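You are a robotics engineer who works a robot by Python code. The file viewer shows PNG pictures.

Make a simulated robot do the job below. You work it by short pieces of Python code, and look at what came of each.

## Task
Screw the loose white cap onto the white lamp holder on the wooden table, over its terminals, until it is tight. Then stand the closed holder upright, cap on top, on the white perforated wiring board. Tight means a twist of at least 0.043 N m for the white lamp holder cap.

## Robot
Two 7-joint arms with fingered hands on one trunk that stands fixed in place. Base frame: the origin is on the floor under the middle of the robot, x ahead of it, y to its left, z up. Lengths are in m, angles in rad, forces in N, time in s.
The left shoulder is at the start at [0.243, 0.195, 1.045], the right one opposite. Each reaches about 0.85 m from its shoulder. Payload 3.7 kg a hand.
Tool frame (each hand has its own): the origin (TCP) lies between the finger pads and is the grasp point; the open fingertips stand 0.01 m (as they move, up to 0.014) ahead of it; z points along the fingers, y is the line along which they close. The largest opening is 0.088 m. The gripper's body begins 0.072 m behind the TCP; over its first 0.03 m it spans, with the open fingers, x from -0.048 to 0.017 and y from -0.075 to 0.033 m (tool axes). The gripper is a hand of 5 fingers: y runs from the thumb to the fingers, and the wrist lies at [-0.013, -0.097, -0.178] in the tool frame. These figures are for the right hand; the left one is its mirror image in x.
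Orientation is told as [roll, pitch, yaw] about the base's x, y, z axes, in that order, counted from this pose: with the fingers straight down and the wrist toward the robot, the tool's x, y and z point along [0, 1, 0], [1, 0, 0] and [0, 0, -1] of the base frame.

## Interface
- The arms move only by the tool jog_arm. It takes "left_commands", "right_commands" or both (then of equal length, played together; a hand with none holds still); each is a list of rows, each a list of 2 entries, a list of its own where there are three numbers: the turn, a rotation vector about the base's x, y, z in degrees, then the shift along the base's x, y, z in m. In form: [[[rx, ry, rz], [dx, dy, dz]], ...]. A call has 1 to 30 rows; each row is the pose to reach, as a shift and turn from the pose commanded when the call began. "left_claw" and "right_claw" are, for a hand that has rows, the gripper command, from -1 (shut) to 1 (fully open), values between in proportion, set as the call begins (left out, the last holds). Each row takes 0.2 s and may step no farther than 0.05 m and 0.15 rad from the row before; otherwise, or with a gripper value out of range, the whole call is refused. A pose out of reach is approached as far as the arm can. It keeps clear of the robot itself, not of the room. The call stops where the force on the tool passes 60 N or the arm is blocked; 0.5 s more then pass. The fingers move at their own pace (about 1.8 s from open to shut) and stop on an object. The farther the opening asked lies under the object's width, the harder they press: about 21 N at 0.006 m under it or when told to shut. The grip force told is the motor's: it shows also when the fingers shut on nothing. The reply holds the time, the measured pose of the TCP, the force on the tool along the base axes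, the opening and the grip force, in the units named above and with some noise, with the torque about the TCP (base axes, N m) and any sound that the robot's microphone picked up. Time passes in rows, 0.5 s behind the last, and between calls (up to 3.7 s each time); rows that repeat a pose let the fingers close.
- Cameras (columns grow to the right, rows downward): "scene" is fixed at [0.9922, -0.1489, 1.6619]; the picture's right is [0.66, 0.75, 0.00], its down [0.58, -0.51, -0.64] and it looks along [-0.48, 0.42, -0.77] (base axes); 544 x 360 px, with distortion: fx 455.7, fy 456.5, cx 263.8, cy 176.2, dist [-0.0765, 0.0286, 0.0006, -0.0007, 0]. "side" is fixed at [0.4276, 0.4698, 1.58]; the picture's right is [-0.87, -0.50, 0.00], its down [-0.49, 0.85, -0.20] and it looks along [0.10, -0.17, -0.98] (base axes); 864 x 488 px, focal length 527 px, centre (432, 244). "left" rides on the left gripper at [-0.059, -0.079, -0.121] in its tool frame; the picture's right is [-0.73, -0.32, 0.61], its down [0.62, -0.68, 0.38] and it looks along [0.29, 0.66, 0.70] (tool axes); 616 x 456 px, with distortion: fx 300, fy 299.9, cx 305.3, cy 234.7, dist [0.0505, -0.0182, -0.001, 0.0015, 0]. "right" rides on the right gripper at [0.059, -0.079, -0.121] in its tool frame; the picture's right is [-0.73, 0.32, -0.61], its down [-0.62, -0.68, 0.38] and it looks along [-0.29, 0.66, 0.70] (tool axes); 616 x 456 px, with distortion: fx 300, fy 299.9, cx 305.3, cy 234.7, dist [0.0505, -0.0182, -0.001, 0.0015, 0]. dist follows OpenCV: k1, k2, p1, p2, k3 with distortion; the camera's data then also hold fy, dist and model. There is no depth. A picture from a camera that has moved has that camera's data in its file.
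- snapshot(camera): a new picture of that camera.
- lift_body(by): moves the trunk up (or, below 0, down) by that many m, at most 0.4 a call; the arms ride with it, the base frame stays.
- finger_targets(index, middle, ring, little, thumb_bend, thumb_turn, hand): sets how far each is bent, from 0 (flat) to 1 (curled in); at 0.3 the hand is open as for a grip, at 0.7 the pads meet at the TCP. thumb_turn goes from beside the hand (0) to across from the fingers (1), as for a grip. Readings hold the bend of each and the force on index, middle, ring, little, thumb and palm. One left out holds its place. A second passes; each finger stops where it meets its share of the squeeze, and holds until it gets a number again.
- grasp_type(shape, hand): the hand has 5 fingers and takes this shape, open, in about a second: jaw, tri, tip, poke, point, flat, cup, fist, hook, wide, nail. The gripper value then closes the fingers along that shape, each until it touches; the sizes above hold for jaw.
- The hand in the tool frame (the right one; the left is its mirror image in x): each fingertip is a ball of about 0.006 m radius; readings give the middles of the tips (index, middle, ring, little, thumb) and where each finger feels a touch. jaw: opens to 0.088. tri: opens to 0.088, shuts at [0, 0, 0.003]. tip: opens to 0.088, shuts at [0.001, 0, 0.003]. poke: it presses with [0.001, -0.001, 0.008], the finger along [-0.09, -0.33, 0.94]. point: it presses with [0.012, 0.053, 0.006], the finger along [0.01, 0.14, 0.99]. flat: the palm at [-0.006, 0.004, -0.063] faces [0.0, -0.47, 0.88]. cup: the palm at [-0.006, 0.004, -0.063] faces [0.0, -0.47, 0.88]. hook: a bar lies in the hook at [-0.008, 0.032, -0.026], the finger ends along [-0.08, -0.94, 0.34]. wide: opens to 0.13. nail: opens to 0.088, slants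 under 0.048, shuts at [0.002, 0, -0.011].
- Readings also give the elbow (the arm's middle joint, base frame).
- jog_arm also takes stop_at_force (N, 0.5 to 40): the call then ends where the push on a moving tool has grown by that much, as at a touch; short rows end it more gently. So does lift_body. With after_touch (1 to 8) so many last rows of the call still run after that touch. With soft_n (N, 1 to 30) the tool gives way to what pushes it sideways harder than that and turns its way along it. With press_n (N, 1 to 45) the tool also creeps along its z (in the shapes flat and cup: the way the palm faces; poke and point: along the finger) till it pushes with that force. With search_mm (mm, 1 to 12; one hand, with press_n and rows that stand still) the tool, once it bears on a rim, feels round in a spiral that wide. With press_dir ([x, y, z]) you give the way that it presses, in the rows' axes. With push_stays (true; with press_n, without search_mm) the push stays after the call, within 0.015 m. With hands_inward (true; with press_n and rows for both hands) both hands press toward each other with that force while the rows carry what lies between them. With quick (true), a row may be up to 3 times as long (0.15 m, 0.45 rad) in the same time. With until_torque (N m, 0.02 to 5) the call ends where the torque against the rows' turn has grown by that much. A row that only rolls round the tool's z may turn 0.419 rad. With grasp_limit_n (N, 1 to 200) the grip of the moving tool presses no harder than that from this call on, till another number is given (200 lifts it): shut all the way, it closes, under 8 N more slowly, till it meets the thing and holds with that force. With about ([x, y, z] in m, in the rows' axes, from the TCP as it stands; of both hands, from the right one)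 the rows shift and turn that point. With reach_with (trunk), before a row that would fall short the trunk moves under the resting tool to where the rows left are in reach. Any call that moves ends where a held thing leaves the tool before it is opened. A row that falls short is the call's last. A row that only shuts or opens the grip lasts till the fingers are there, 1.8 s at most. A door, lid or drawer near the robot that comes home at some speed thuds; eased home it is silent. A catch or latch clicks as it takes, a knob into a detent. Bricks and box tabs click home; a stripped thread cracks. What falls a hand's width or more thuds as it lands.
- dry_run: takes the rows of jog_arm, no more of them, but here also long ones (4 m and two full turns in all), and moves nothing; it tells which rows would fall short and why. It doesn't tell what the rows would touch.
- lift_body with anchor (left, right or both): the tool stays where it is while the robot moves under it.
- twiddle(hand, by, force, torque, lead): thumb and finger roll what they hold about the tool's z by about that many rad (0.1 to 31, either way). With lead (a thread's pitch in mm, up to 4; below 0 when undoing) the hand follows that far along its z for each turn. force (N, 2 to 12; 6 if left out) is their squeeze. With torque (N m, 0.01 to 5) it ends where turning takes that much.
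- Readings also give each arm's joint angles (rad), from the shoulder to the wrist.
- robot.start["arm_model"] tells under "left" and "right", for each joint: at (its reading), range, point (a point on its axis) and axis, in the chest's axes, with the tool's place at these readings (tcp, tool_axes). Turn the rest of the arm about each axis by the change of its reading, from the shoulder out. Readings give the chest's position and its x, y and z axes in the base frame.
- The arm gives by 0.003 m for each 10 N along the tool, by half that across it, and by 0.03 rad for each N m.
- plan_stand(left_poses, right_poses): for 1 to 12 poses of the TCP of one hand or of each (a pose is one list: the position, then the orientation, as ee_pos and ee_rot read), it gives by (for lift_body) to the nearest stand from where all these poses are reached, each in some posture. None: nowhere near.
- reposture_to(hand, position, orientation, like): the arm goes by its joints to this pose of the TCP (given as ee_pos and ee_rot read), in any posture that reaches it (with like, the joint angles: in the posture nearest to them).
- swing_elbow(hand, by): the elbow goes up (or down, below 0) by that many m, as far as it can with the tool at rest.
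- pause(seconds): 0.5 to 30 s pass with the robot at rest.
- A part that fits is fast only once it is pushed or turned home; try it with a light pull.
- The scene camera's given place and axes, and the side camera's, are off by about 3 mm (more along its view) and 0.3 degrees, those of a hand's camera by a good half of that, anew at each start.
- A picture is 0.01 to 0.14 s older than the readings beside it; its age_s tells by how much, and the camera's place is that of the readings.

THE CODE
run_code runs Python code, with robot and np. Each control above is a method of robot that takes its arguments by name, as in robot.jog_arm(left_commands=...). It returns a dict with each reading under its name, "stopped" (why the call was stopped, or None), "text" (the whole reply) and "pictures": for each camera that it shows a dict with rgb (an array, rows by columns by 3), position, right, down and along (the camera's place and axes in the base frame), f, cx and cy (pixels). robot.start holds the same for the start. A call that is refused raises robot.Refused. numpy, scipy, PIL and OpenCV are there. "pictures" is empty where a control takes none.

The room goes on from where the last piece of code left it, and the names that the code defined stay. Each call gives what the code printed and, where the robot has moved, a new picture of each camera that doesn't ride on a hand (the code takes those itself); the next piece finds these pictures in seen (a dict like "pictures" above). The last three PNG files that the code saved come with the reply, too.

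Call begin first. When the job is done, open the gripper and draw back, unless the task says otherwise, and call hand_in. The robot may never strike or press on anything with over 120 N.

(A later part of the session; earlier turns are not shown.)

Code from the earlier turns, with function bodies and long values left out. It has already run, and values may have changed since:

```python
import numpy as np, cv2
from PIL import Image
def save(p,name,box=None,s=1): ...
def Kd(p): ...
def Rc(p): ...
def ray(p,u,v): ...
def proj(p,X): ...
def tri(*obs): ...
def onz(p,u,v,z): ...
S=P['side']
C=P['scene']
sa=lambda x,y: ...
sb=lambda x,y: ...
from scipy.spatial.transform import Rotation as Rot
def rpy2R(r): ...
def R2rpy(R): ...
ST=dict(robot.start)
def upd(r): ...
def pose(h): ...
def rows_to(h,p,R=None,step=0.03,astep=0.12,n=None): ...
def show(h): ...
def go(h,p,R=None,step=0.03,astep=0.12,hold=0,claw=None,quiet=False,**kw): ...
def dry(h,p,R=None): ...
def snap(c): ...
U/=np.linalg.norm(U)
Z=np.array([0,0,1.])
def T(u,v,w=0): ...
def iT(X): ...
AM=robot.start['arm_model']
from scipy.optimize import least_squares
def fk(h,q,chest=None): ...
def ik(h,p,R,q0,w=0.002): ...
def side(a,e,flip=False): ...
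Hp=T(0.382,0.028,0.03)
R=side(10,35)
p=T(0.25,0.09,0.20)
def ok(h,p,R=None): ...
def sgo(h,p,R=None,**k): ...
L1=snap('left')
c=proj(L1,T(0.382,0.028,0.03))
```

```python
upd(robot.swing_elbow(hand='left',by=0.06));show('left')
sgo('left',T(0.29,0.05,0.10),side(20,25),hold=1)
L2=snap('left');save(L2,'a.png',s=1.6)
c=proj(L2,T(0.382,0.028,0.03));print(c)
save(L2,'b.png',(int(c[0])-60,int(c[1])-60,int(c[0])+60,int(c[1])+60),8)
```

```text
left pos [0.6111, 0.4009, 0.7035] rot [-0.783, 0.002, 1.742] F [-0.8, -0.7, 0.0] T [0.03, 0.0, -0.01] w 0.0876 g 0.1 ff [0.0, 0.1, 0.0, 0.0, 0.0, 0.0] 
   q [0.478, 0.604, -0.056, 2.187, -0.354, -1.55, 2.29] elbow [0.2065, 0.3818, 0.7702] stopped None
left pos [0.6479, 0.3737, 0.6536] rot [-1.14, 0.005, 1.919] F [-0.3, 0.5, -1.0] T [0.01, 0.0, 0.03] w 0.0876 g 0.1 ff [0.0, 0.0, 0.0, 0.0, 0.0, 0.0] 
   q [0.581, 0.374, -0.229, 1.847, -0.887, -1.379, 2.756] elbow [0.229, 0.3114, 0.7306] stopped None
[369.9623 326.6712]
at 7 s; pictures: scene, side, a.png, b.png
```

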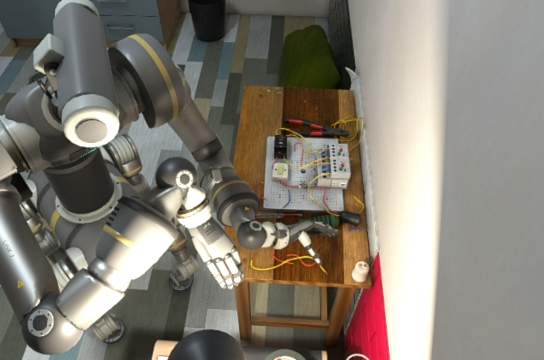

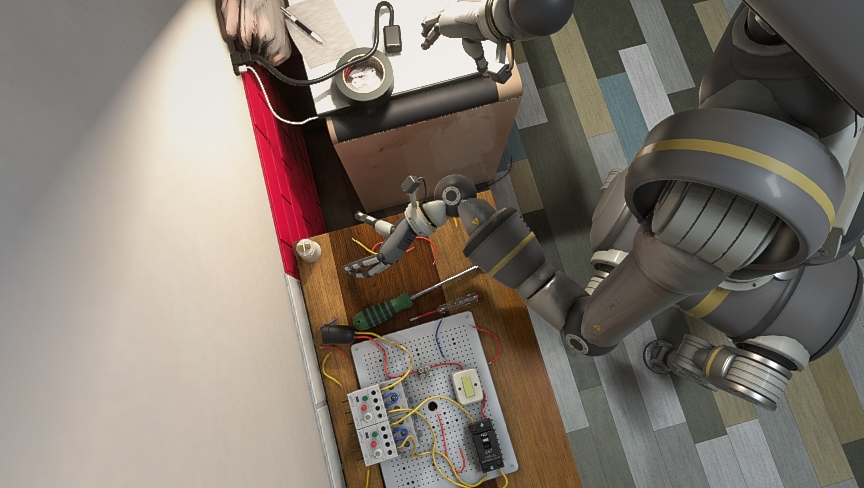

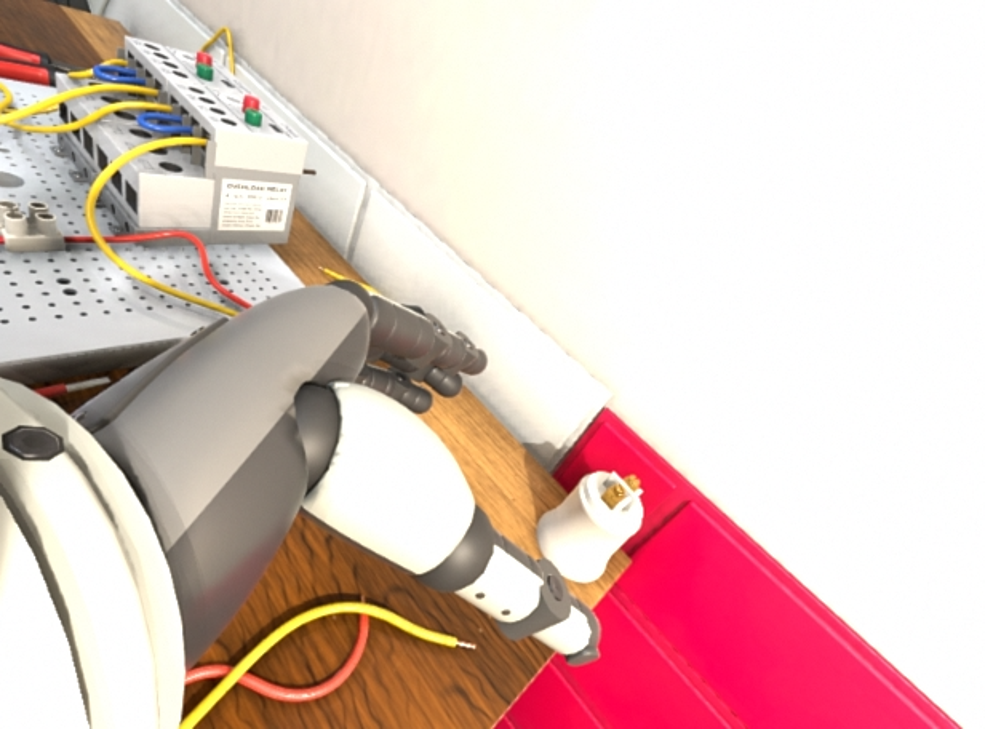

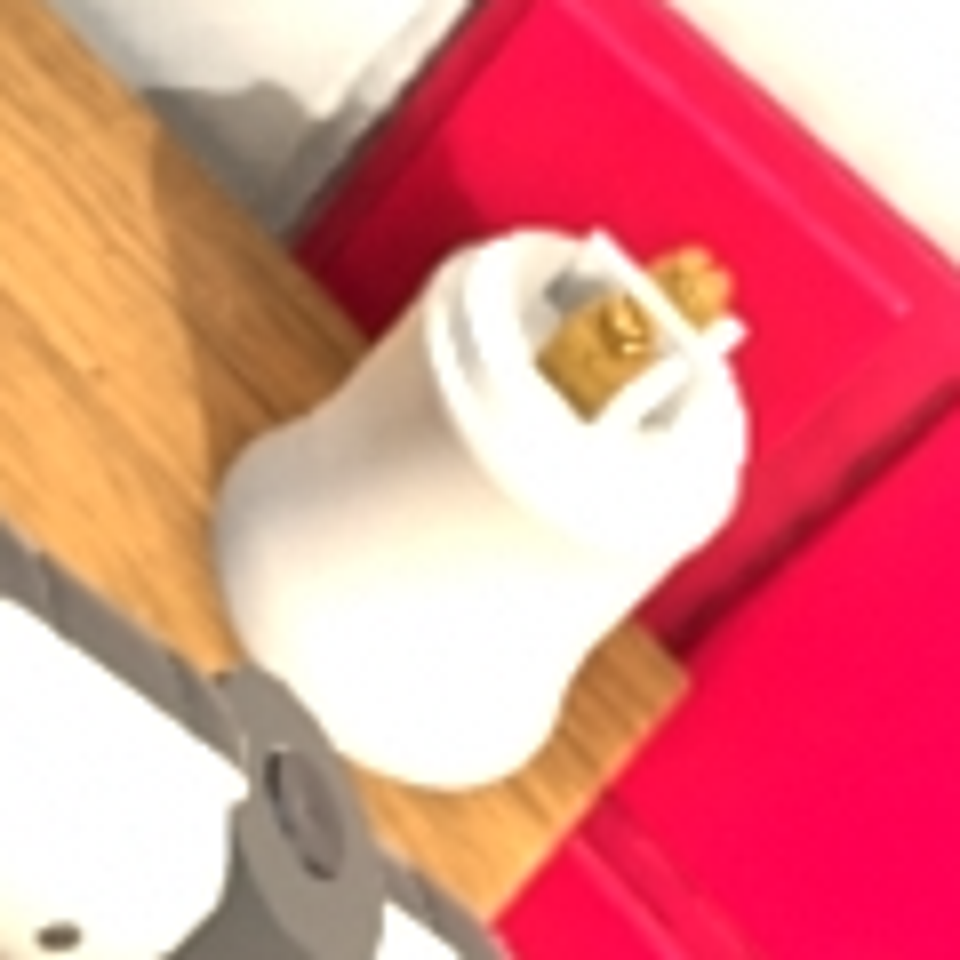

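```python
def crop_pt(x0,y0,s): return lambda x,y:(x0+(x+.5)/s-.5,y0+(y+.5)/s-.5)
c1=crop_pt(370,277,8);c2=crop_pt(309,266,8)
print('screw near',[ (iT(a[0]),a[1]) for a in [tri((L1,*c1(568,372)),(L2,*c2(626,322)))]])
print('screw far',[ (iT(a[0]),a[1]) for a in [tri((L1,*c1(622,288)),(L2,*c2(702,275)))]])
print('corner',[ (iT(a[0]),a[1]) for a in [tri((L1,*c1(722,535)),(L2,*c2(690,685)))]])
def circ(c,r,ax=Z,n=180):
    ax=np.array(ax)/np.linalg.norm(ax);a=np.cross(ax,[1,0,0.01]);a/=np.linalg.norm(a);b=np.cross(ax,a)
    t=np.linspace(0,2*np.pi,n);return np.array(c)+r*(np.outer(np.cos(t),a)+np.outer(np.sin(t),b))
def dcirc(p,pts,c,r,ax=Z):
    q=proj(p,circ(c,r,ax,720));return np.array([np.min(np.linalg.norm(q-np.array(x),axis=1)) for x in pts])
def overlay(p,curves,center,half=60,s=8,name=None,pts=()):
    c=proj(p,center);x0=int(c[0])-half;y0=int(c[1])-half
    im=np.array(Image.fromarray(p['rgb']).crop((x0,y0,x0+2*half,y0+2*half)).resize((int(2*half*s),int(2*half*s)),Image.BICUBIC))
    cols=[(0,160,255),(0,200,0),(255,0,255),(255,128,0),(0,0,255),(0,255,255)]
    for i,cv in enumerate(curves):
        q=(proj(p,cv)-[x0,y0]+.5)*s-.5
        cv2.polylines(im,[np.round(q*16).astype(np.int32)],False,cols[i%6],1,cv2.LINE_AA,4)
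    for X in pts:
        q=(proj(p,X)-[x0,y0]+.5)*s-.5;cv2.drawMarker(im,(int(q[0]),int(q[1])),(255,0,0),cv2.MARKER_CROSS,12)
    if name:Image.fromarray(im).save(name)
    print('crop origin',x0,y0,s)
    return im
b1=[c1(*x) for x in[(237,530),(262,620),(330,700),(420,750),(500,757),(570,725)]]
b2=[c2(*x) for x in[(216,540),(232,630),(380,775),(450,790),(520,765)]]
t1=[c1(*x) for x in[(378,360),(400,440),(470,520),(560,565),(690,540),(722,470),(400,295)]]
t2=[c2(*x) for x in[(425,320),(440,410),(510,500),(600,552),(700,545),(742,470)]]
def f(x):
    return np.r_[dcirc(L1,b1,T(x[0],x[1],x[2]),x[3]),dcirc(L2,b2,T(x[0],x[1],x[2]),x[3]),dcirc(L1,t1,T(x[0],x[1],x[4]),x[5]),dcirc(L2,t2,T(x[0],x[1],x[4]),x[5])]
s=least_squares(f,[.382,.028,0.001,.021,.042,.019],diff_step=None,x_scale=0.001);print(s.x,s.fun.round(1))
x=s.x
cs=[circ(T(x[0],x[1],x[2]),x[3]),circ(T(x[0],x[1],x[4]),x[5]),circ(T(x[0],x[1],x[4]+.006),.0165),circ(T(x[0],x[1],.02),.018)]
overlay(L1,cs,T(.382,.028,.03),name='a.png');overlay(L2,cs,T(.382,.028,.03),name='b.png')
overlay(S,cs,T(.382,.028,.03),half=30,s=12,name='c.png');
```

```text
screw near [(array([0.3768, 0.0296, 0.061 ]), [0.0003, 0.0003])]
screw far [(array([0.3891, 0.0282, 0.0627]), [0.0005, 0.0005])]
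corner [(array([ 0.4122, -0.0002,  0.0056]), [0.0001, 0.0001])]
[0.3826 0.0281 0.0066 0.0211 0.0461 0.0179] [0.3 0.4 0.3 0.4 0.2 0.1 0.7 0.1 0.2 0.3 0.2 0.2 0.1 0.1 0.1 0.8 0.  0.2
 0.7 0.5 0.8 0.5 0.5 1.1]
crop origin 370 277 8
crop origin 309 266 8
crop origin 276 218 12
at 7 s; pictures: a.png, b.png, c.png
```

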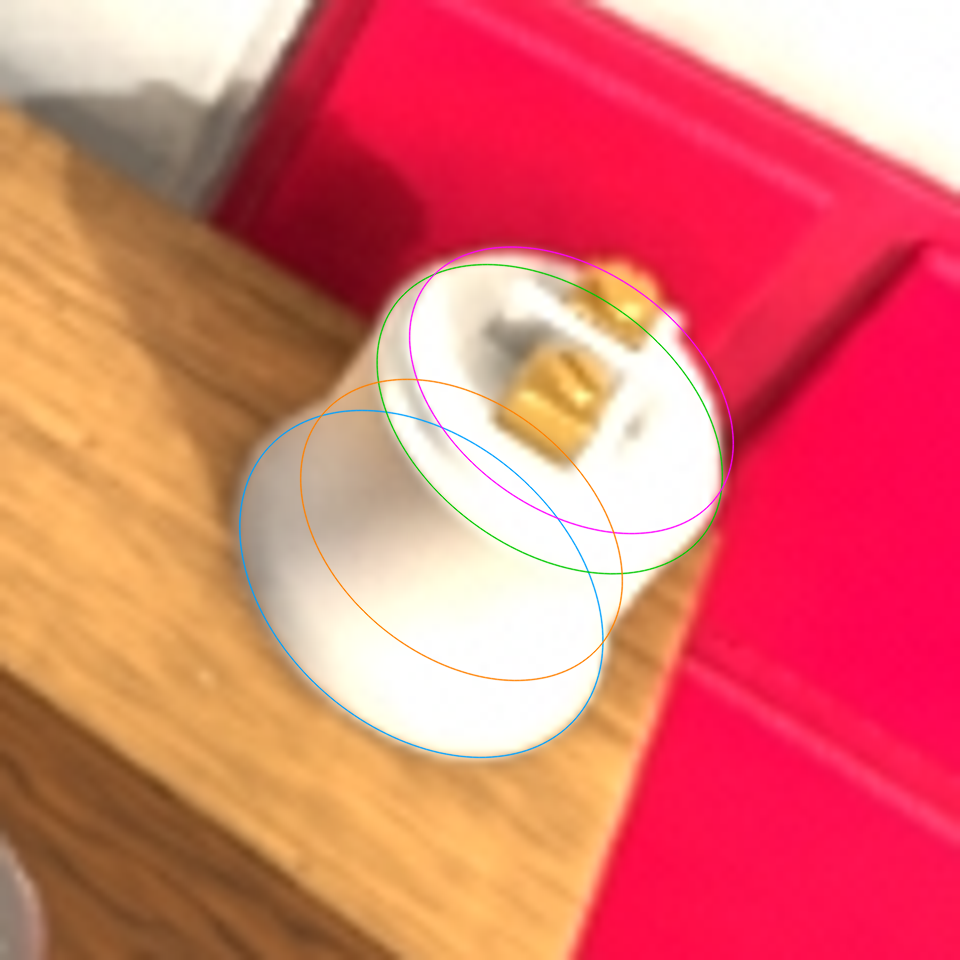

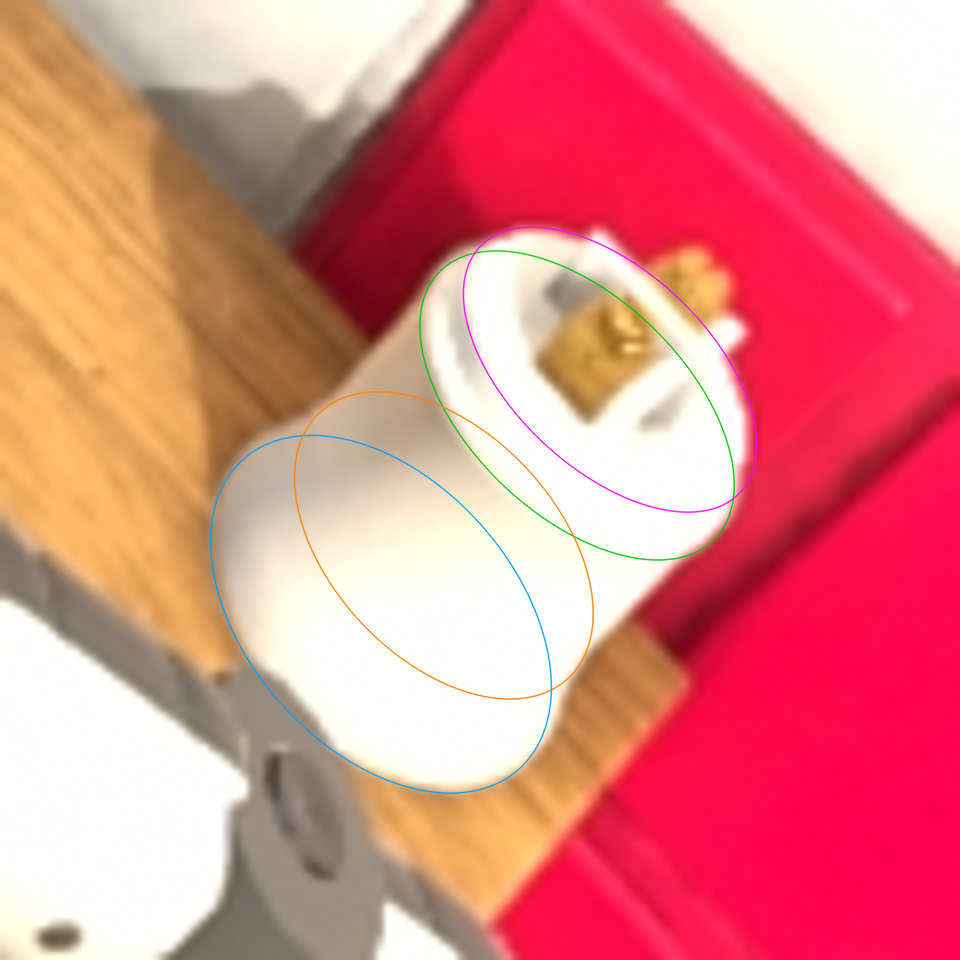

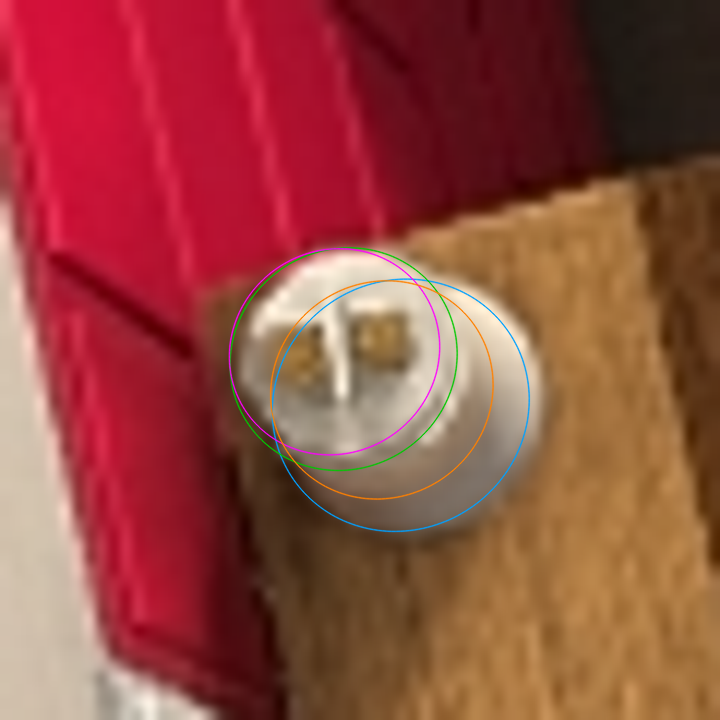

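```python
sgo('left',T(0.32,0.05,0.11),side(25,50),hold=1)
r=upd(robot.grasp_type(shape='tri',hand='left'));print(r['text'])
L3=snap('left');save(L3,'a.png',s=1.6)
x=s.x
cs=[circ(T(x[0],x[1],x[2]),x[3]),circ(T(x[0],x[1],x[4]),x[5]),circ(T(x[0],x[1],x[4]+.005),.016)]
overlay(L3,cs,T(.382,.028,.03),name='b.png');
print(iT(onz(C,245,237,0.573)))
```

```text
left pos [0.6745, 0.3945, 0.6619] rot [-0.693, -0.002, 2.001] F [-0.3, -0.4, 0.3] T [0.03, -0.02, 0.01] w 0.0876 g 0.0 ff [0.1, 0.1, 0.1, 0.0, 0.1, 0.0] 
   q [0.824, 0.365, -0.141, 1.801, -0.529, -1.693, 2.269] elbow [0.3065, 0.3103, 0.7351] stopped None
t: 9.3
left_ee_pos: [0.6745, 0.3946, 0.6618]
left_ee_rot: [-0.695, -0.004, 2.001]
left_force: [-0.5, 0.1, -0.8]
left_ft_torque: [-0.02, 0.01, 0.01]
left_width: 0.0863
left_grasp_force: 0.1
left_shape: tri
left_bend: [0.31, 0.3, 0.93, 0.92, 0.3, 0.97]
left_finger forces: [0.1, 0.1, 0.1, 0.1, 0.0, 0.0]
left_fingertips: [[-0.0074, 0.0487, 0.0015], [0.007, 0.0494, 0.0026], [0.0226, -0.0059, -0.0429], [0.031, -0.0082, -0.0462], [0.0004, -0.0502, 0.0011]]
left_joint angles: [0.822, 0.365, -0.141, 1.801, -0.531, -1.691, 2.271]
left_elbow: [0.3043, 0.3065, 0.7375]
right_ee_pos: [0.6123, 0.0835, 0.8717]
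right_ee_rot: [-0.001, 0.001, 0.002]
right_force: [-1.1, -1.0, -0.5]
right_ft_torque: [0.02, 0.0, 0.0]
right_width: 0.0877
right_grasp_force: 0.1
right_shape: jaw
right_bend: [0.3, 0.3, 0.3, 0.3, 0.3, 0.97]
right_finger forces: [0.0, 0.1, 0.0, 0.1, 0.0, 0.0]
right_fingertips: [[0.0045, 0.0493, 0.0021], [-0.0096, 0.05, 0.0032], [-0.023, 0.0501, -0.0005], [-0.0358, 0.0485, -0.0163], [0.0002, -0.0497, 0.0007]]
right_joint angles: [2.007, 0.164, -1.312, 2.066, -2.41, 1.983, -1.553]
right_elbow: [0.5639, -0.22, 0.9588]
trunk travel left (down, up): [-0.075, 0.34]
chest position: [0.2281, -0.0005, 1.0585]
chest axes: [[0.7521, 0.0, -0.659], [0.0, 1.0, 0.0], [0.659, 0.0, 0.7521]]
crop origin 335 268 8
[0.0678 0.1175 0.02  ]
at 9 s; pictures: scene, side, a.png, b.png
```

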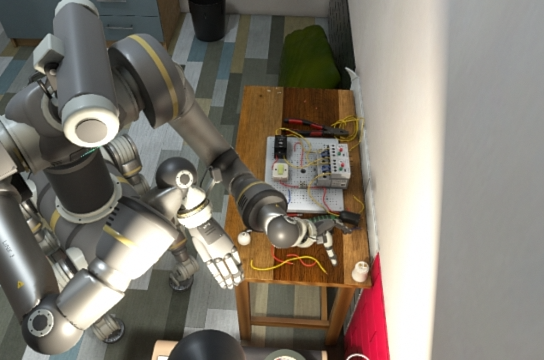

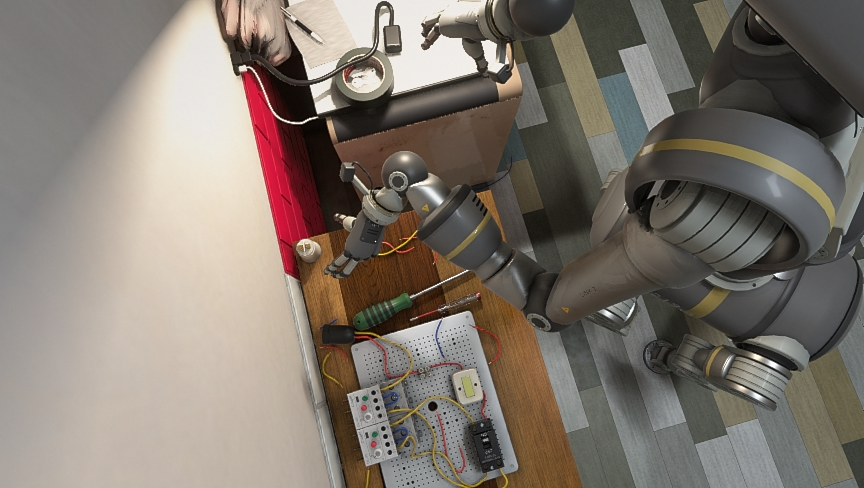

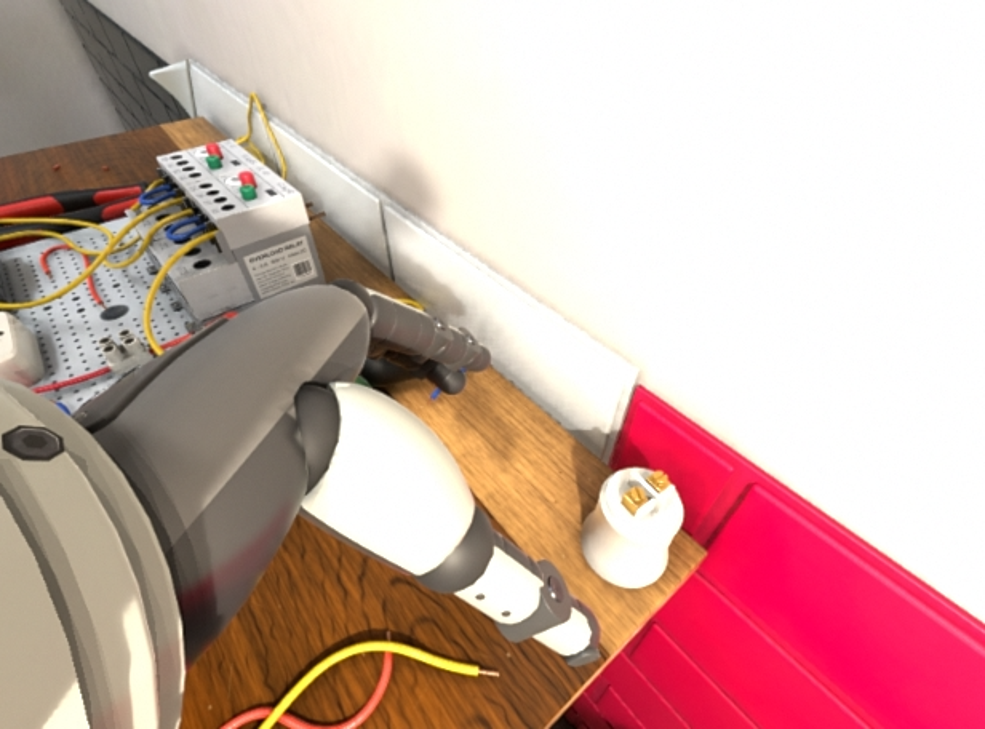

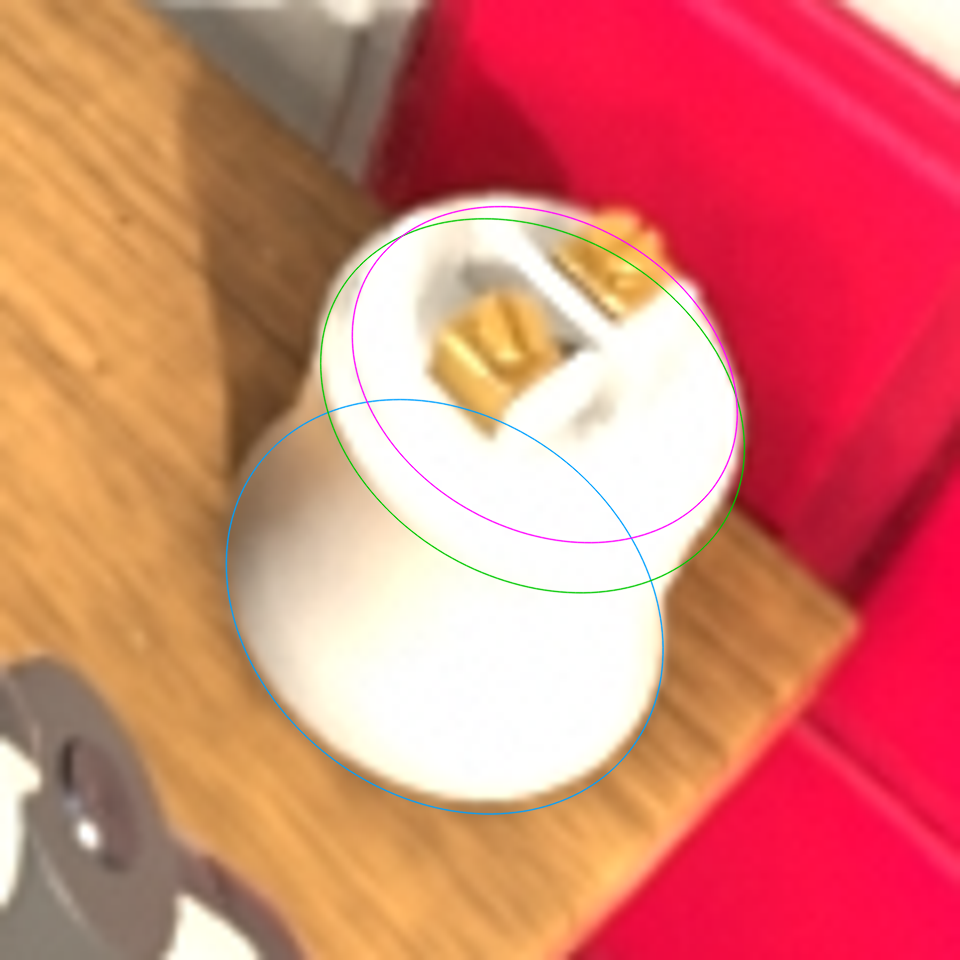

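```python
Rg=side(25,50)
Hc=T(0.3830,0.0285,0.034)
pg=Hc-0.001*Rg[:,2]
sgo('left',pg-0.055*Rg[:,2],Rg,claw=0.6,hold=2)
sgo('left',pg,Rg,step=0.01,hold=2,stop_at_force=4)
L4=snap('left');save(L4,'a.png',s=1.6)
overlay(L4,cs,T(.382,.028,.03),half=90,s=5,name='b.png');print(ST['left_fingertips'])
```

```text
left pos [0.6995, 0.41, 0.6293] rot [-0.698, 0.005, 2.012] F [-0.6, -0.3, 0.6] T [-0.01, -0.01, 0.03] w 0.0708 g 0.1 ff [0.0, 0.1, 0.1, 0.0, 0.0, 0.0] 
   q [0.881, 0.346, -0.138, 1.614, -0.534, -1.571, 2.327] elbow [0.3239, 0.301, 0.7408] stopped None
left pos [0.7344, 0.4237, 0.589] rot [-0.694, -0.004, 2.012] F [1.5, -0.3, -0.3] T [0.0, -0.03, 0.03] w 0.0723 g 0.1 ff [0.0, 0.1, 0.1, 0.0, 0.0, 0.0] 
   q [0.997, 0.328, -0.175, 1.328, -0.545, -1.422, 2.41] elbow [0.3576, 0.2965, 0.7486] stopped None
crop origin 222 208 5
[[-0.0066, 0.0411, 0.0034], [0.0074, 0.0411, 0.0031], [0.0206, -0.0058, -0.0461], [0.0312, -0.0066, -0.0519], [0.0004, -0.0414, 0.0033]]
at 13 s; pictures: scene, side, a.png, b.png
```

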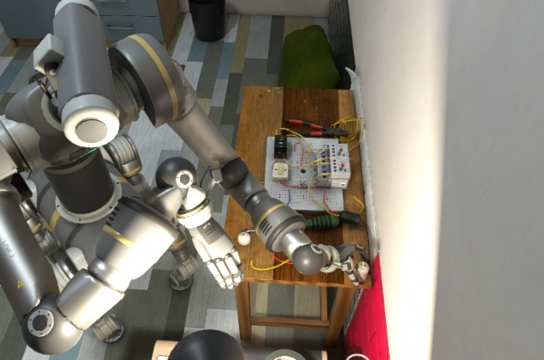

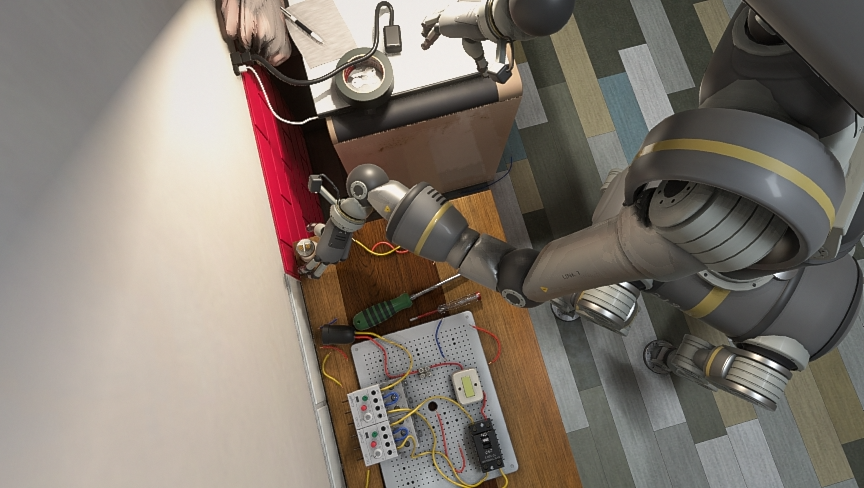

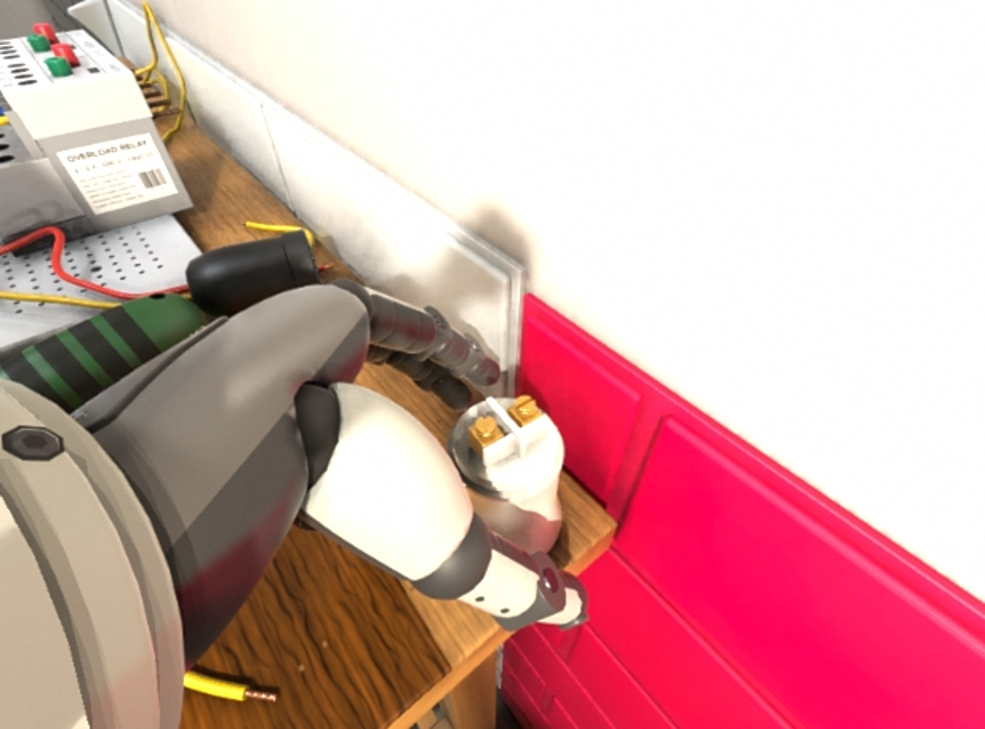

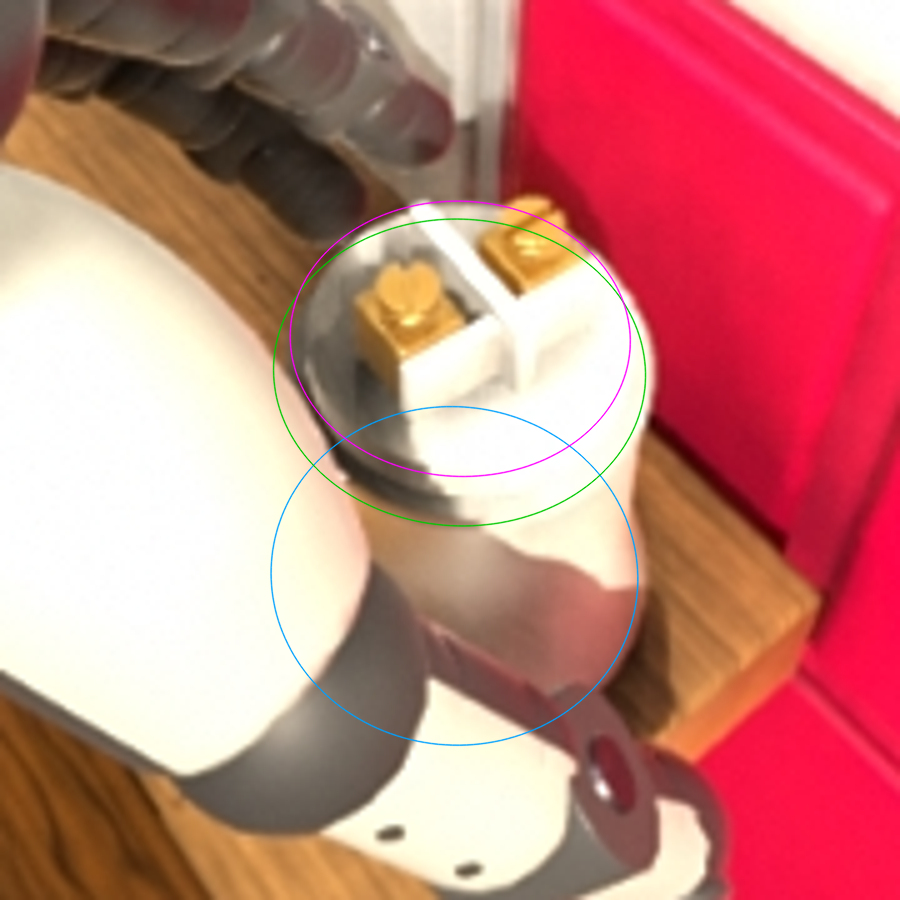

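```python
def jog(h,d=(0,0,0),rv=(0,0,0),n=1,hold=0,claw=None,quiet=False,**kw):
    rows=[[list(np.array(rv,float)*i/n),list(np.array(d,float)*i/n)] for i in range(1,n+1)];rows+=[rows[-1]]*hold
    a={h+'_commands':rows}
    if claw is not None:a[h+'_claw']=claw
    r=upd(robot.jog_arm(**a,**kw))
    if not quiet: show(h)
    for ln in r['text'].split('\n'):
        if not ln.startswith(('t:','left_','right_','trunk','chest')): print('  >>',ln)
    return r
jog('left',(-0.002,-0.0008,-0.0005),hold=1)
jog('left',hold=10,claw=-1,grasp_limit_n=8)
print(ST['left_fingertips'])
L5=snap('left');overlay(L5,cs,T(.382,.028,.03),half=90,s=5,name='b.png');
```

```text
left pos [0.7337, 0.424, 0.5886] rot [-0.694, -0.004, 2.012] F [0.4, 0.4, 0.9] T [0.01, 0.01, 0.0] w 0.0723 g 0.1 ff [0.0, 0.1, 0.0, 0.1, 0.1, 0.0] 
   q [0.988, 0.33, -0.173, 1.339, -0.545, -1.426, 2.41] elbow [0.3541, 0.2979, 0.7495] stopped None
  >> left joints allow a turn about the tool's z of: [3.491, -3.491]
left pos [0.7336, 0.4241, 0.5886] rot [-0.694, -0.004, 2.012] F [-0.3, -0.5, -0.4] T [-0.01, 0.0, 0.0] w 0.0269 g 8.5 ff [3.6, 4.3, 0.0, 0.0, 7.9, 0.0] 
   q [0.99, 0.33, -0.173, 1.339, -0.546, -1.426, 2.41] elbow [0.3541, 0.2979, 0.7495] stopped None
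  >> left joints allow a turn about the tool's z of: [3.491, -3.491]
[[-0.0065, 0.0178, 0.0038], [0.007, 0.0171, 0.0039], [0.0206, -0.0045, -0.0552], [0.031, -0.0048, -0.0583], [0.0004, -0.0241, 0.0035]]
crop origin 225 209 5
at 18 s; pictures: scene, side, b.png
```

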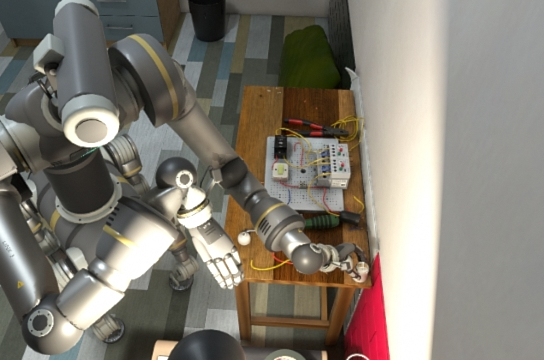

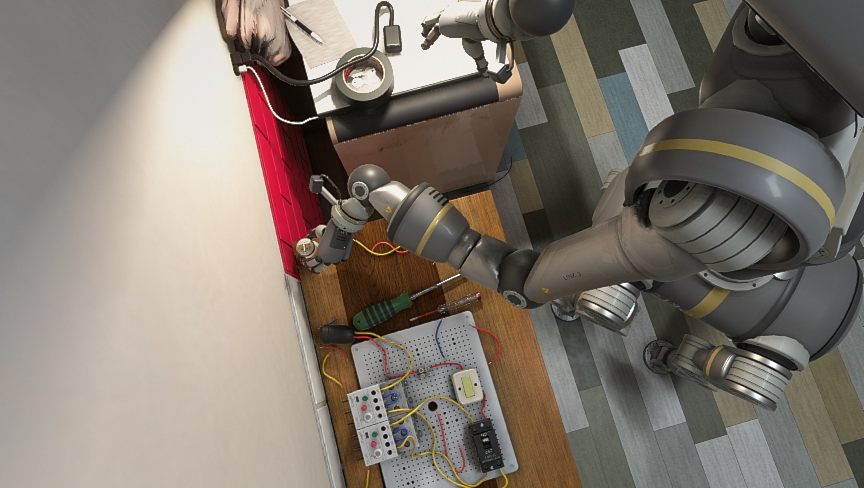

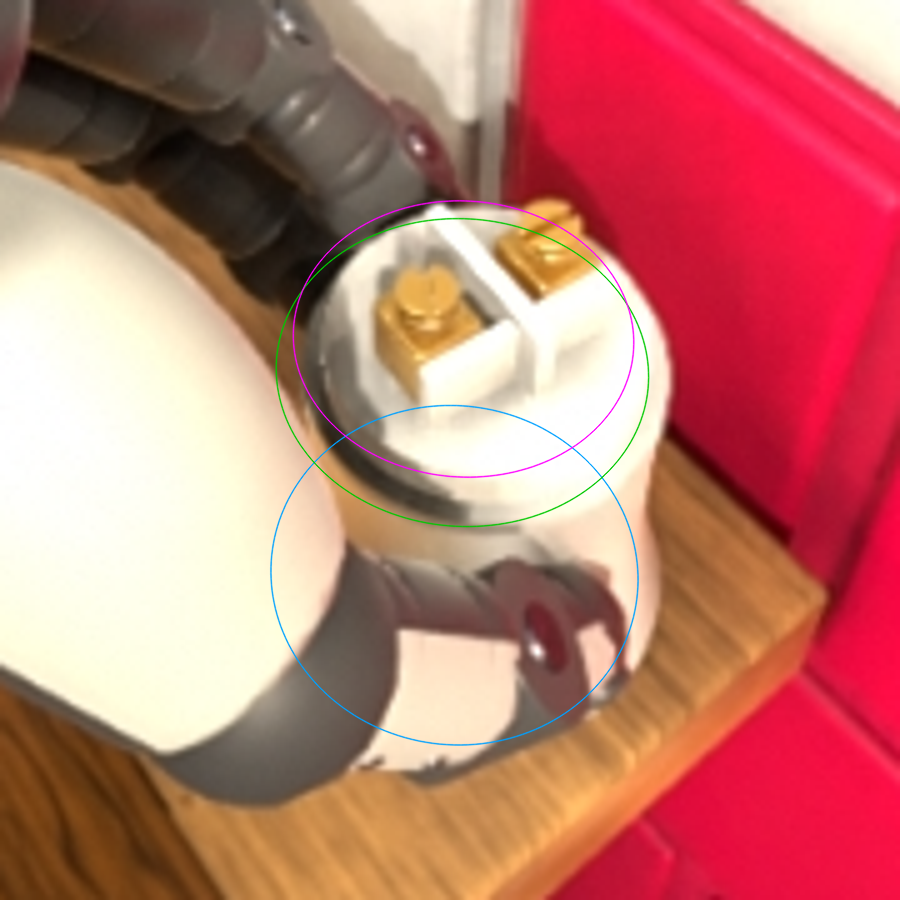

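```python
pG,RG=pose('left')
jog('left',(0,0,0.03),n=4)
jog('left',-0.06*U+0.05*Z,n=4,hold=1)
L6=snap('left');p_,R_=pose('left')
save(L6,'a.png',s=1.6)
print(ST['left_fingertips'])
for a in(-30,-60,-90):
    print(a,robot.dry_run(left_commands=rows_to('left',T(0.035,0.04,0.11),side(a,50))+[])['text'])
```

```text
left pos [0.7309, 0.4229, 0.6191] rot [-0.694, -0.004, 2.012] F [0.0, -0.6, -0.4] T [0.01, -0.03, 0.01] w 0.0268 g 7.6 ff [3.6, 4.1, 0.1, 0.0, 7.7, 0.1] 
   q [0.983, 0.34, -0.152, 1.44, -0.532, -1.496, 2.344] elbow [0.3537, 0.2992, 0.7476] stopped None
  >> left joints allow a turn about the tool's z of: [6.283, -3.491]
left pos [0.6876, 0.3798, 0.6693] rot [-0.694, -0.004, 2.012] F [0.5, 0.4, -0.4] T [-0.02, -0.01, 0.01] w 0.0268 g 7.2 ff [3.5, 4.0, 0.1, 0.1, 7.7, 0.0] 
   q [0.876, 0.332, -0.171, 1.773, -0.562, -1.726, 2.265] elbow [0.3217, 0.2974, 0.7388] stopped None
  >> left joints allow a turn about the tool's z of: [2.967, -2.269]
[[-0.0065, 0.0178, 0.0038], [0.007, 0.0171, 0.0039], [0.0206, -0.0045, -0.0552], [0.031, -0.0048, -0.0583], [0.0004, -0.0241, 0.0035]]
-30 every row is in reach
left fingertips at the last pose, as now bent (base frame): [[0.497, 0.198, 0.664], [0.488, 0.203, 0.655], [0.435, 0.209, 0.691], [0.425, 0.213, 0.687], [0.471, 0.165, 0.66]]
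-60 every row is in reach
left fingertips at the last pose, as now bent (base frame): [[0.501, 0.189, 0.664], [0.496, 0.198, 0.655], [0.452, 0.229, 0.691], [0.446, 0.238, 0.687], [0.461, 0.173, 0.66]]
-90 every row is in reach
left fingertips at the last pose, as now bent (base frame): [[0.499, 0.179, 0.664], [0.499, 0.189, 0.655], [0.478, 0.238, 0.691], [0.477, 0.248, 0.687], [0.457, 0.185, 0.66]]
at 20 s; pictures: scene, side, a.png
```

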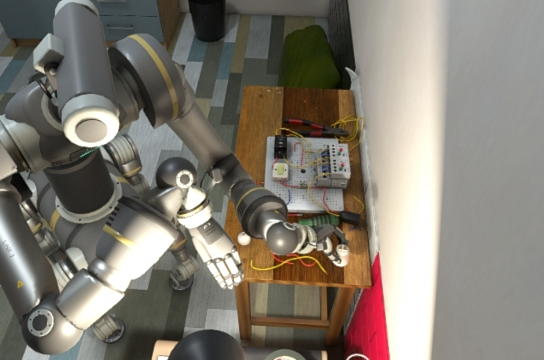

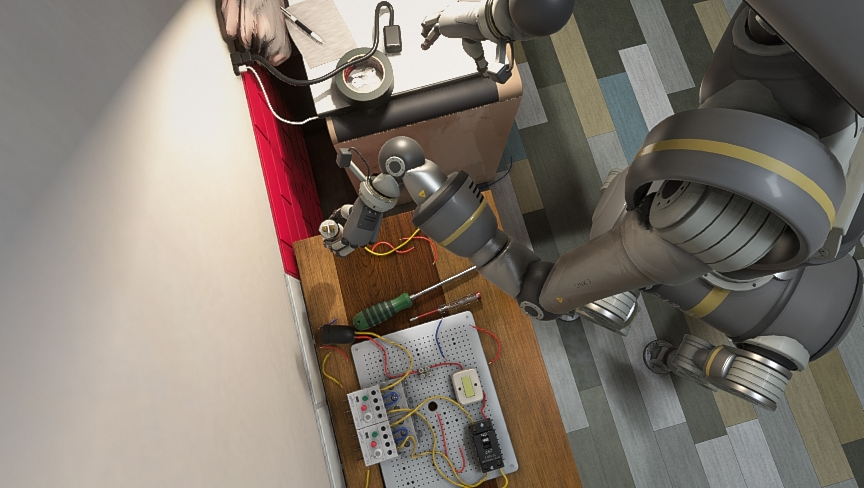

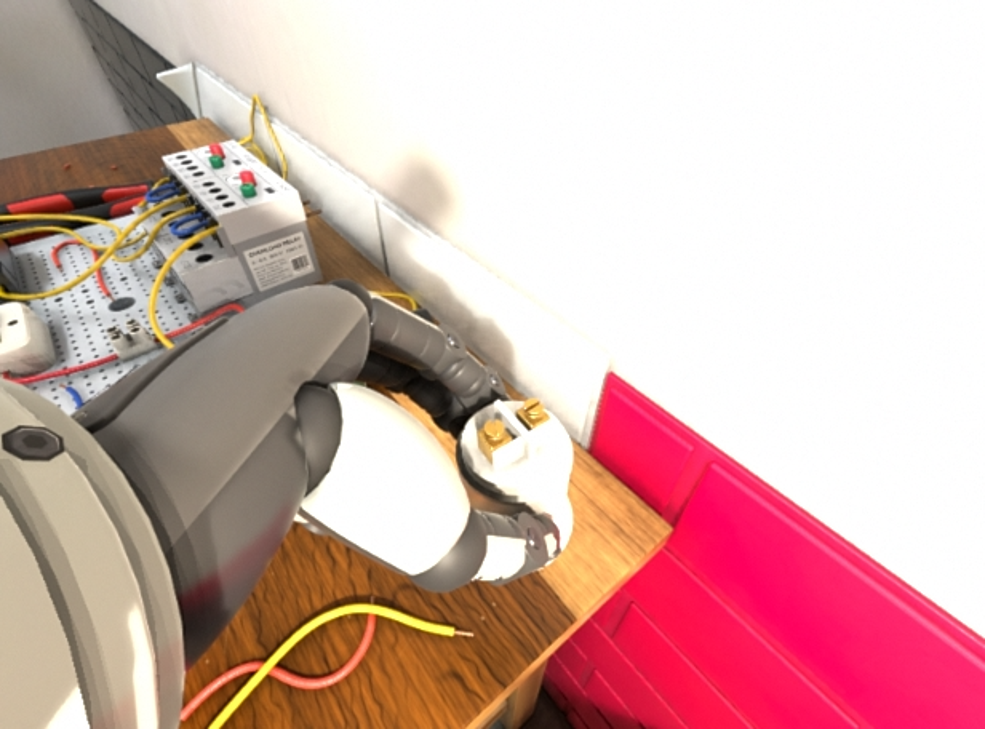

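```python
def rside(a,e): return side(a,e,True)
W=T(0.032,0.035,0.027)
rng=np.random.default_rng(0)
for a in(70,90,105):
  for e in(10,20):
    sols=[]
    for q0 in([0.3,0.4,0,1.5,1.5,0.5,0],[0.3,0.4,0,1.5,-1.5,-0.5,0],[0.3,0.4,0,1.5,0,0.5,-1.5],[0.3,0.4,0,1.5,0,-0.5,1.5],[0.3,0.4,0,1.5,1,-0.5,-2.5]):
        q,er=ik('right',W,rside(a,e),np.array(q0))
        if er<1e-3: pts=fk('right',q)[2];print(a,e,q.round(2),'elbow',pts[3].round(3),'wrist',pts[5].round(3))
for a in (70,90):
    print(robot.dry_run(right_commands=rows_to('right',T(0.032,0.035,0.12)-0.08*rside(a,0)[:,2],rside(a,15)))['text'])
```

```text
70 10 [ 0.48  0.08 -0.97  1.47  1.11  0.46  0.29] elbow [ 0.181 -0.197  0.717] wrist [0.329 0.046 0.599]
70 10 [ 0.31 -0.08 -0.68  1.47 -2.81 -0.28 -2.3 ] elbow [ 0.132 -0.149  0.734] wrist [0.329 0.046 0.598]
70 10 [ 0.53  0.11 -1.03  1.47 -1.93 -0.51 -2.9 ] elbow [ 0.194 -0.205  0.715] wrist [0.329 0.046 0.599]
70 10 [ 0.24 -0.17 -0.56  1.47 -0.19  0.27  1.25] elbow [ 0.117 -0.123  0.745] wrist [0.329 0.046 0.598]
70 10 [ 0.5   0.09 -1.    1.47  1.16  0.48  0.27] elbow [ 0.187 -0.201  0.716] wrist [0.329 0.046 0.599]
70 20 [ 0.29 -0.07 -0.72  1.58  1.33  0.19 -0.26] elbow [ 0.125 -0.152  0.736] wrist [0.331 0.052 0.629]
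70 20 [ 0.18 -0.22 -0.54  1.58 -0.33  0.07  1.22] elbow [ 0.1   -0.107  0.757] wrist [0.331 0.052 0.629]
70 20 [ 0.22 -0.16 -0.6   1.58 -2.37 -0.08 -2.95] elbow [ 0.108 -0.125  0.748] wrist [0.331 0.052 0.629]
70 20 [ 0.18 -0.22 -0.54  1.58 -0.29  0.06  1.18] elbow [ 0.1   -0.108  0.756] wrist [0.331 0.052 0.629]
70 20 [ 0.3  -0.05 -0.74  1.59  1.39  0.22 -0.3 ] elbow [ 0.13  -0.157  0.733] wrist [0.331 0.052 0.629]
90 10 [ 0.75  0.27 -1.19  1.5   1.13  0.28  0.52] elbow [ 0.265 -0.256  0.718] wrist [0.384 0.003 0.599]
90 10 [ 0.6   0.19 -0.96  1.5  -2.81 -0.16 -1.99] elbow [ 0.221 -0.233  0.714] wrist [0.384 0.003 0.598]
90 10 [ 0.78  0.28 -1.22  1.5  -1.94 -0.31 -2.66] elbow [ 0.273 -0.259  0.719] wrist [0.384 0.003 0.599]
90 10 [ 0.56  0.15 -0.89  1.5  -0.1   0.15  1.54] elbow [ 0.208 -0.223  0.714] wrist [0.384 0.003 0.598]
90 10 [ 0.25 -0.35 -0.21  1.5   1.45 -0.71 -0.64] elbow [ 0.13  -0.075  0.755] wrist [0.384 0.003 0.598]
90 20 [ 0.37 -0.01 -0.63  1.62  1.1  -0.25 -0.02] elbow [ 0.153 -0.173  0.724] wrist [0.384 0.008 0.629]
90 20 [ 0.53  0.15 -0.87  1.62  0.   -0.09  1.3 ] elbow [ 0.198 -0.222  0.715] wrist [0.384 0.009 0.629]
90 20 [ 0.25 -0.23 -0.38  1.62  1.16 -0.5  -0.34] elbow [ 0.123 -0.107  0.746] wrist [0.384 0.009 0.629]
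90 20 [ 0.53  0.15 -0.88  1.62 -0.06 -0.09  1.36] elbow [ 0.2   -0.224  0.715] wrist [0.384 0.008 0.629]
90 20 [ 0.21 -0.35 -0.27  1.62  1.13 -0.62 -0.44] elbow [ 0.117 -0.073  0.761] wrist [0.384 0.008 0.629]
105 10 [ 1.09  0.34 -1.53  1.46  1.02  0.32  0.92] elbow [ 0.363 -0.279  0.745] wrist [ 0.433 -0.016  0.599]
105 10 [ 0.38 -0.35 -0.14  1.46  1.26 -0.99 -0.49] elbow [ 0.167 -0.077  0.742] wrist [ 0.433 -0.016  0.599]
105 10 [ 1.12  0.34 -1.57  1.46 -2.06 -0.34 -2.26] elbow [ 0.37  -0.279  0.748] wrist [ 0.433 -0.016  0.599]
105 10 [ 0.86  0.3  -1.19  1.46 -0.09  0.2   1.8 ] elbow [ 0.301 -0.266  0.724] wrist [ 0.433 -0.016  0.598]
105 10 [ 0.38 -0.33 -0.16  1.46  1.27 -0.97 -0.48] elbow [ 0.167 -0.082  0.741] wrist [ 0.433 -0.016  0.598]
105 20 [ 0.59  0.14 -0.78  1.58  1.28 -0.37  0.01] elbow [ 0.222 -0.221  0.713] wrist [ 0.432 -0.011  0.629]
105 20 [ 0.33 -0.35 -0.19  1.58  1.03 -0.93 -0.39] elbow [ 0.154 -0.075  0.747] wrist [ 0.432 -0.011  0.629]
105 20 [ 0.38 -0.19 -0.36  1.58  1.12 -0.77 -0.28] elbow [ 0.162 -0.122  0.73 ] wrist [ 0.432 -0.011  0.629]
105 20 [ 0.89  0.33 -1.22  1.58  0.12 -0.04  1.52] elbow [ 0.308 -0.276  0.728] wrist [ 0.432 -0.011  0.629]
105 20 [ 0.33 -0.35 -0.19  1.58  1.03 -0.93 -0.39] elbow [ 0.154 -0.075  0.747] wrist [ 0.432 -0.011  0.629]
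right hand would fall short: row 8, 9, 10, 11, 12 (row 8: joint 2, 3, 5 at its end (1 is at the shoulder); short by 0.021 m and 0.105 rad; another posture of the arm reaches the last pose; with reach_with the robot looks for a place from which the rows are in reach)
right fingertips at the last pose, as now bent (base frame): [[0.5, 0.09, 0.678], [0.5, 0.087, 0.664], [0.498, 0.081, 0.651], [0.489, 0.064, 0.643], [0.406, 0.122, 0.673]]
right hand would fall short: row 6, 7, 8, 9, 10, 11 (row 6: joint 5 at its end (1 is at the shoulder); short by 0.019 m and 0.105 rad; another posture of the arm reaches the last pose; with reach_with the robot looks for a place from which the rows are in reach)
right fingertips at the last pose, as now bent (base frame): [[0.529, 0.102, 0.678], [0.53, 0.1, 0.664], [0.53, 0.093, 0.651], [0.528, 0.074, 0.643], [0.43, 0.1, 0.673]]
at 20 s; pictures: scene, side
```

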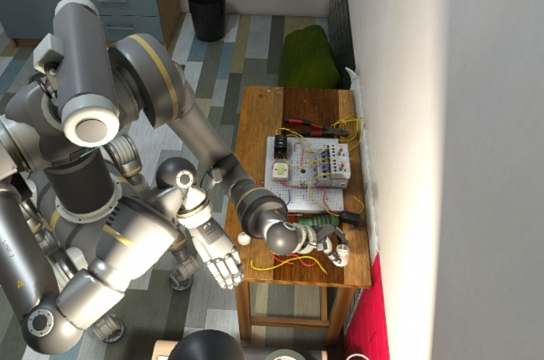

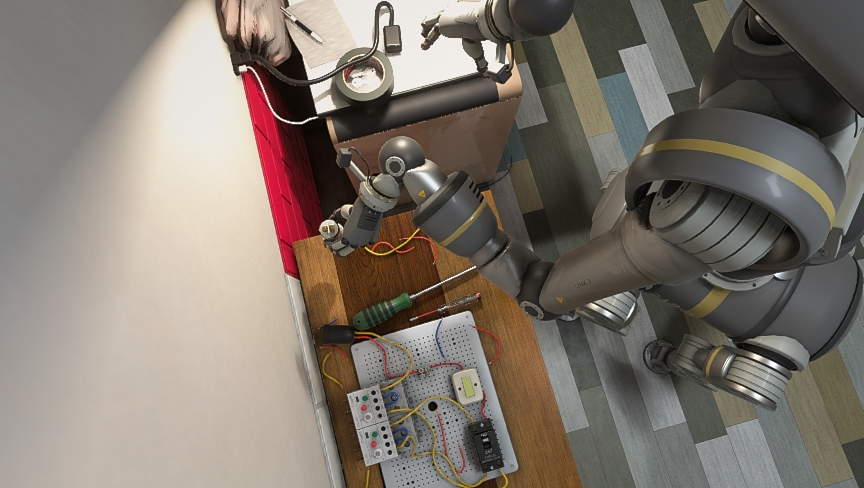

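```python
sgo('right',[0.60,-0.03,0.88])
pt=np.array([0.56,0.02,0.83]);Rt=rside(80,25)
q,er=ik('right',pt,Rt,np.array([0.8,0.4,-1.2,2.0,1.3,0.5,0.3]));print(q,er)
q0=np.array(ST['right_joint angles'])
for t in np.linspace(0,1,8):
    a,b,pts=fk('right',q0+(q-q0)*t);print(a.round(3),iT(a).round(3),pts[3].round(3),pts[5].round(3))
```

```text
right pos [0.5985, -0.0319, 0.8801] rot [-0.001, 0.001, 0.002] F [-0.1, -0.1, -0.9] T [0.02, 0.02, -0.03] w 0.0877 g 0.0 ff [0.0, 0.0, 0.0, 0.0, 0.1, 0.1] 
   q [2.26, 0.571, -1.497, 2.358, -2.187, 1.745, -1.433] elbow [0.539, -0.351, 1.0431] stopped None
[ 1.8632  0.8717 -1.8336  2.4633  2.8123  0.9357 -0.336 ] 0.012490711057064903
[ 0.598 -0.031  0.881] [-0.035 -0.197  0.328] [ 0.537 -0.35   1.04 ] [ 0.501 -0.044  1.059]
[ 0.443 -0.051  0.837] [-0.158 -0.101  0.284] [ 0.53  -0.363  1.022] [ 0.502 -0.055  1.031]
[ 0.321 -0.059  0.908] [-0.25  -0.02   0.355] [ 0.52  -0.375  1.006] [ 0.5   -0.067  1.003]
[ 0.303 -0.043  1.031] [-0.252  0.004  0.478] [ 0.509 -0.387  0.99 ] [ 0.495 -0.079  0.977]
[ 0.39  -0.009  1.109] [-0.167 -0.034  0.556] [ 0.497 -0.399  0.976] [ 0.487 -0.091  0.951]
[0.513 0.021 1.082] [-0.058 -0.1    0.529] [ 0.484 -0.41   0.963] [ 0.476 -0.104  0.927]
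[0.587 0.032 0.964] [ 0.002 -0.145  0.411] [ 0.469 -0.421  0.951] [ 0.463 -0.116  0.904]
[0.568 0.023 0.823] [-0.018 -0.138  0.27 ] [ 0.453 -0.432  0.941] [ 0.447 -0.129  0.883]
at 22 s; pictures: scene, side
```

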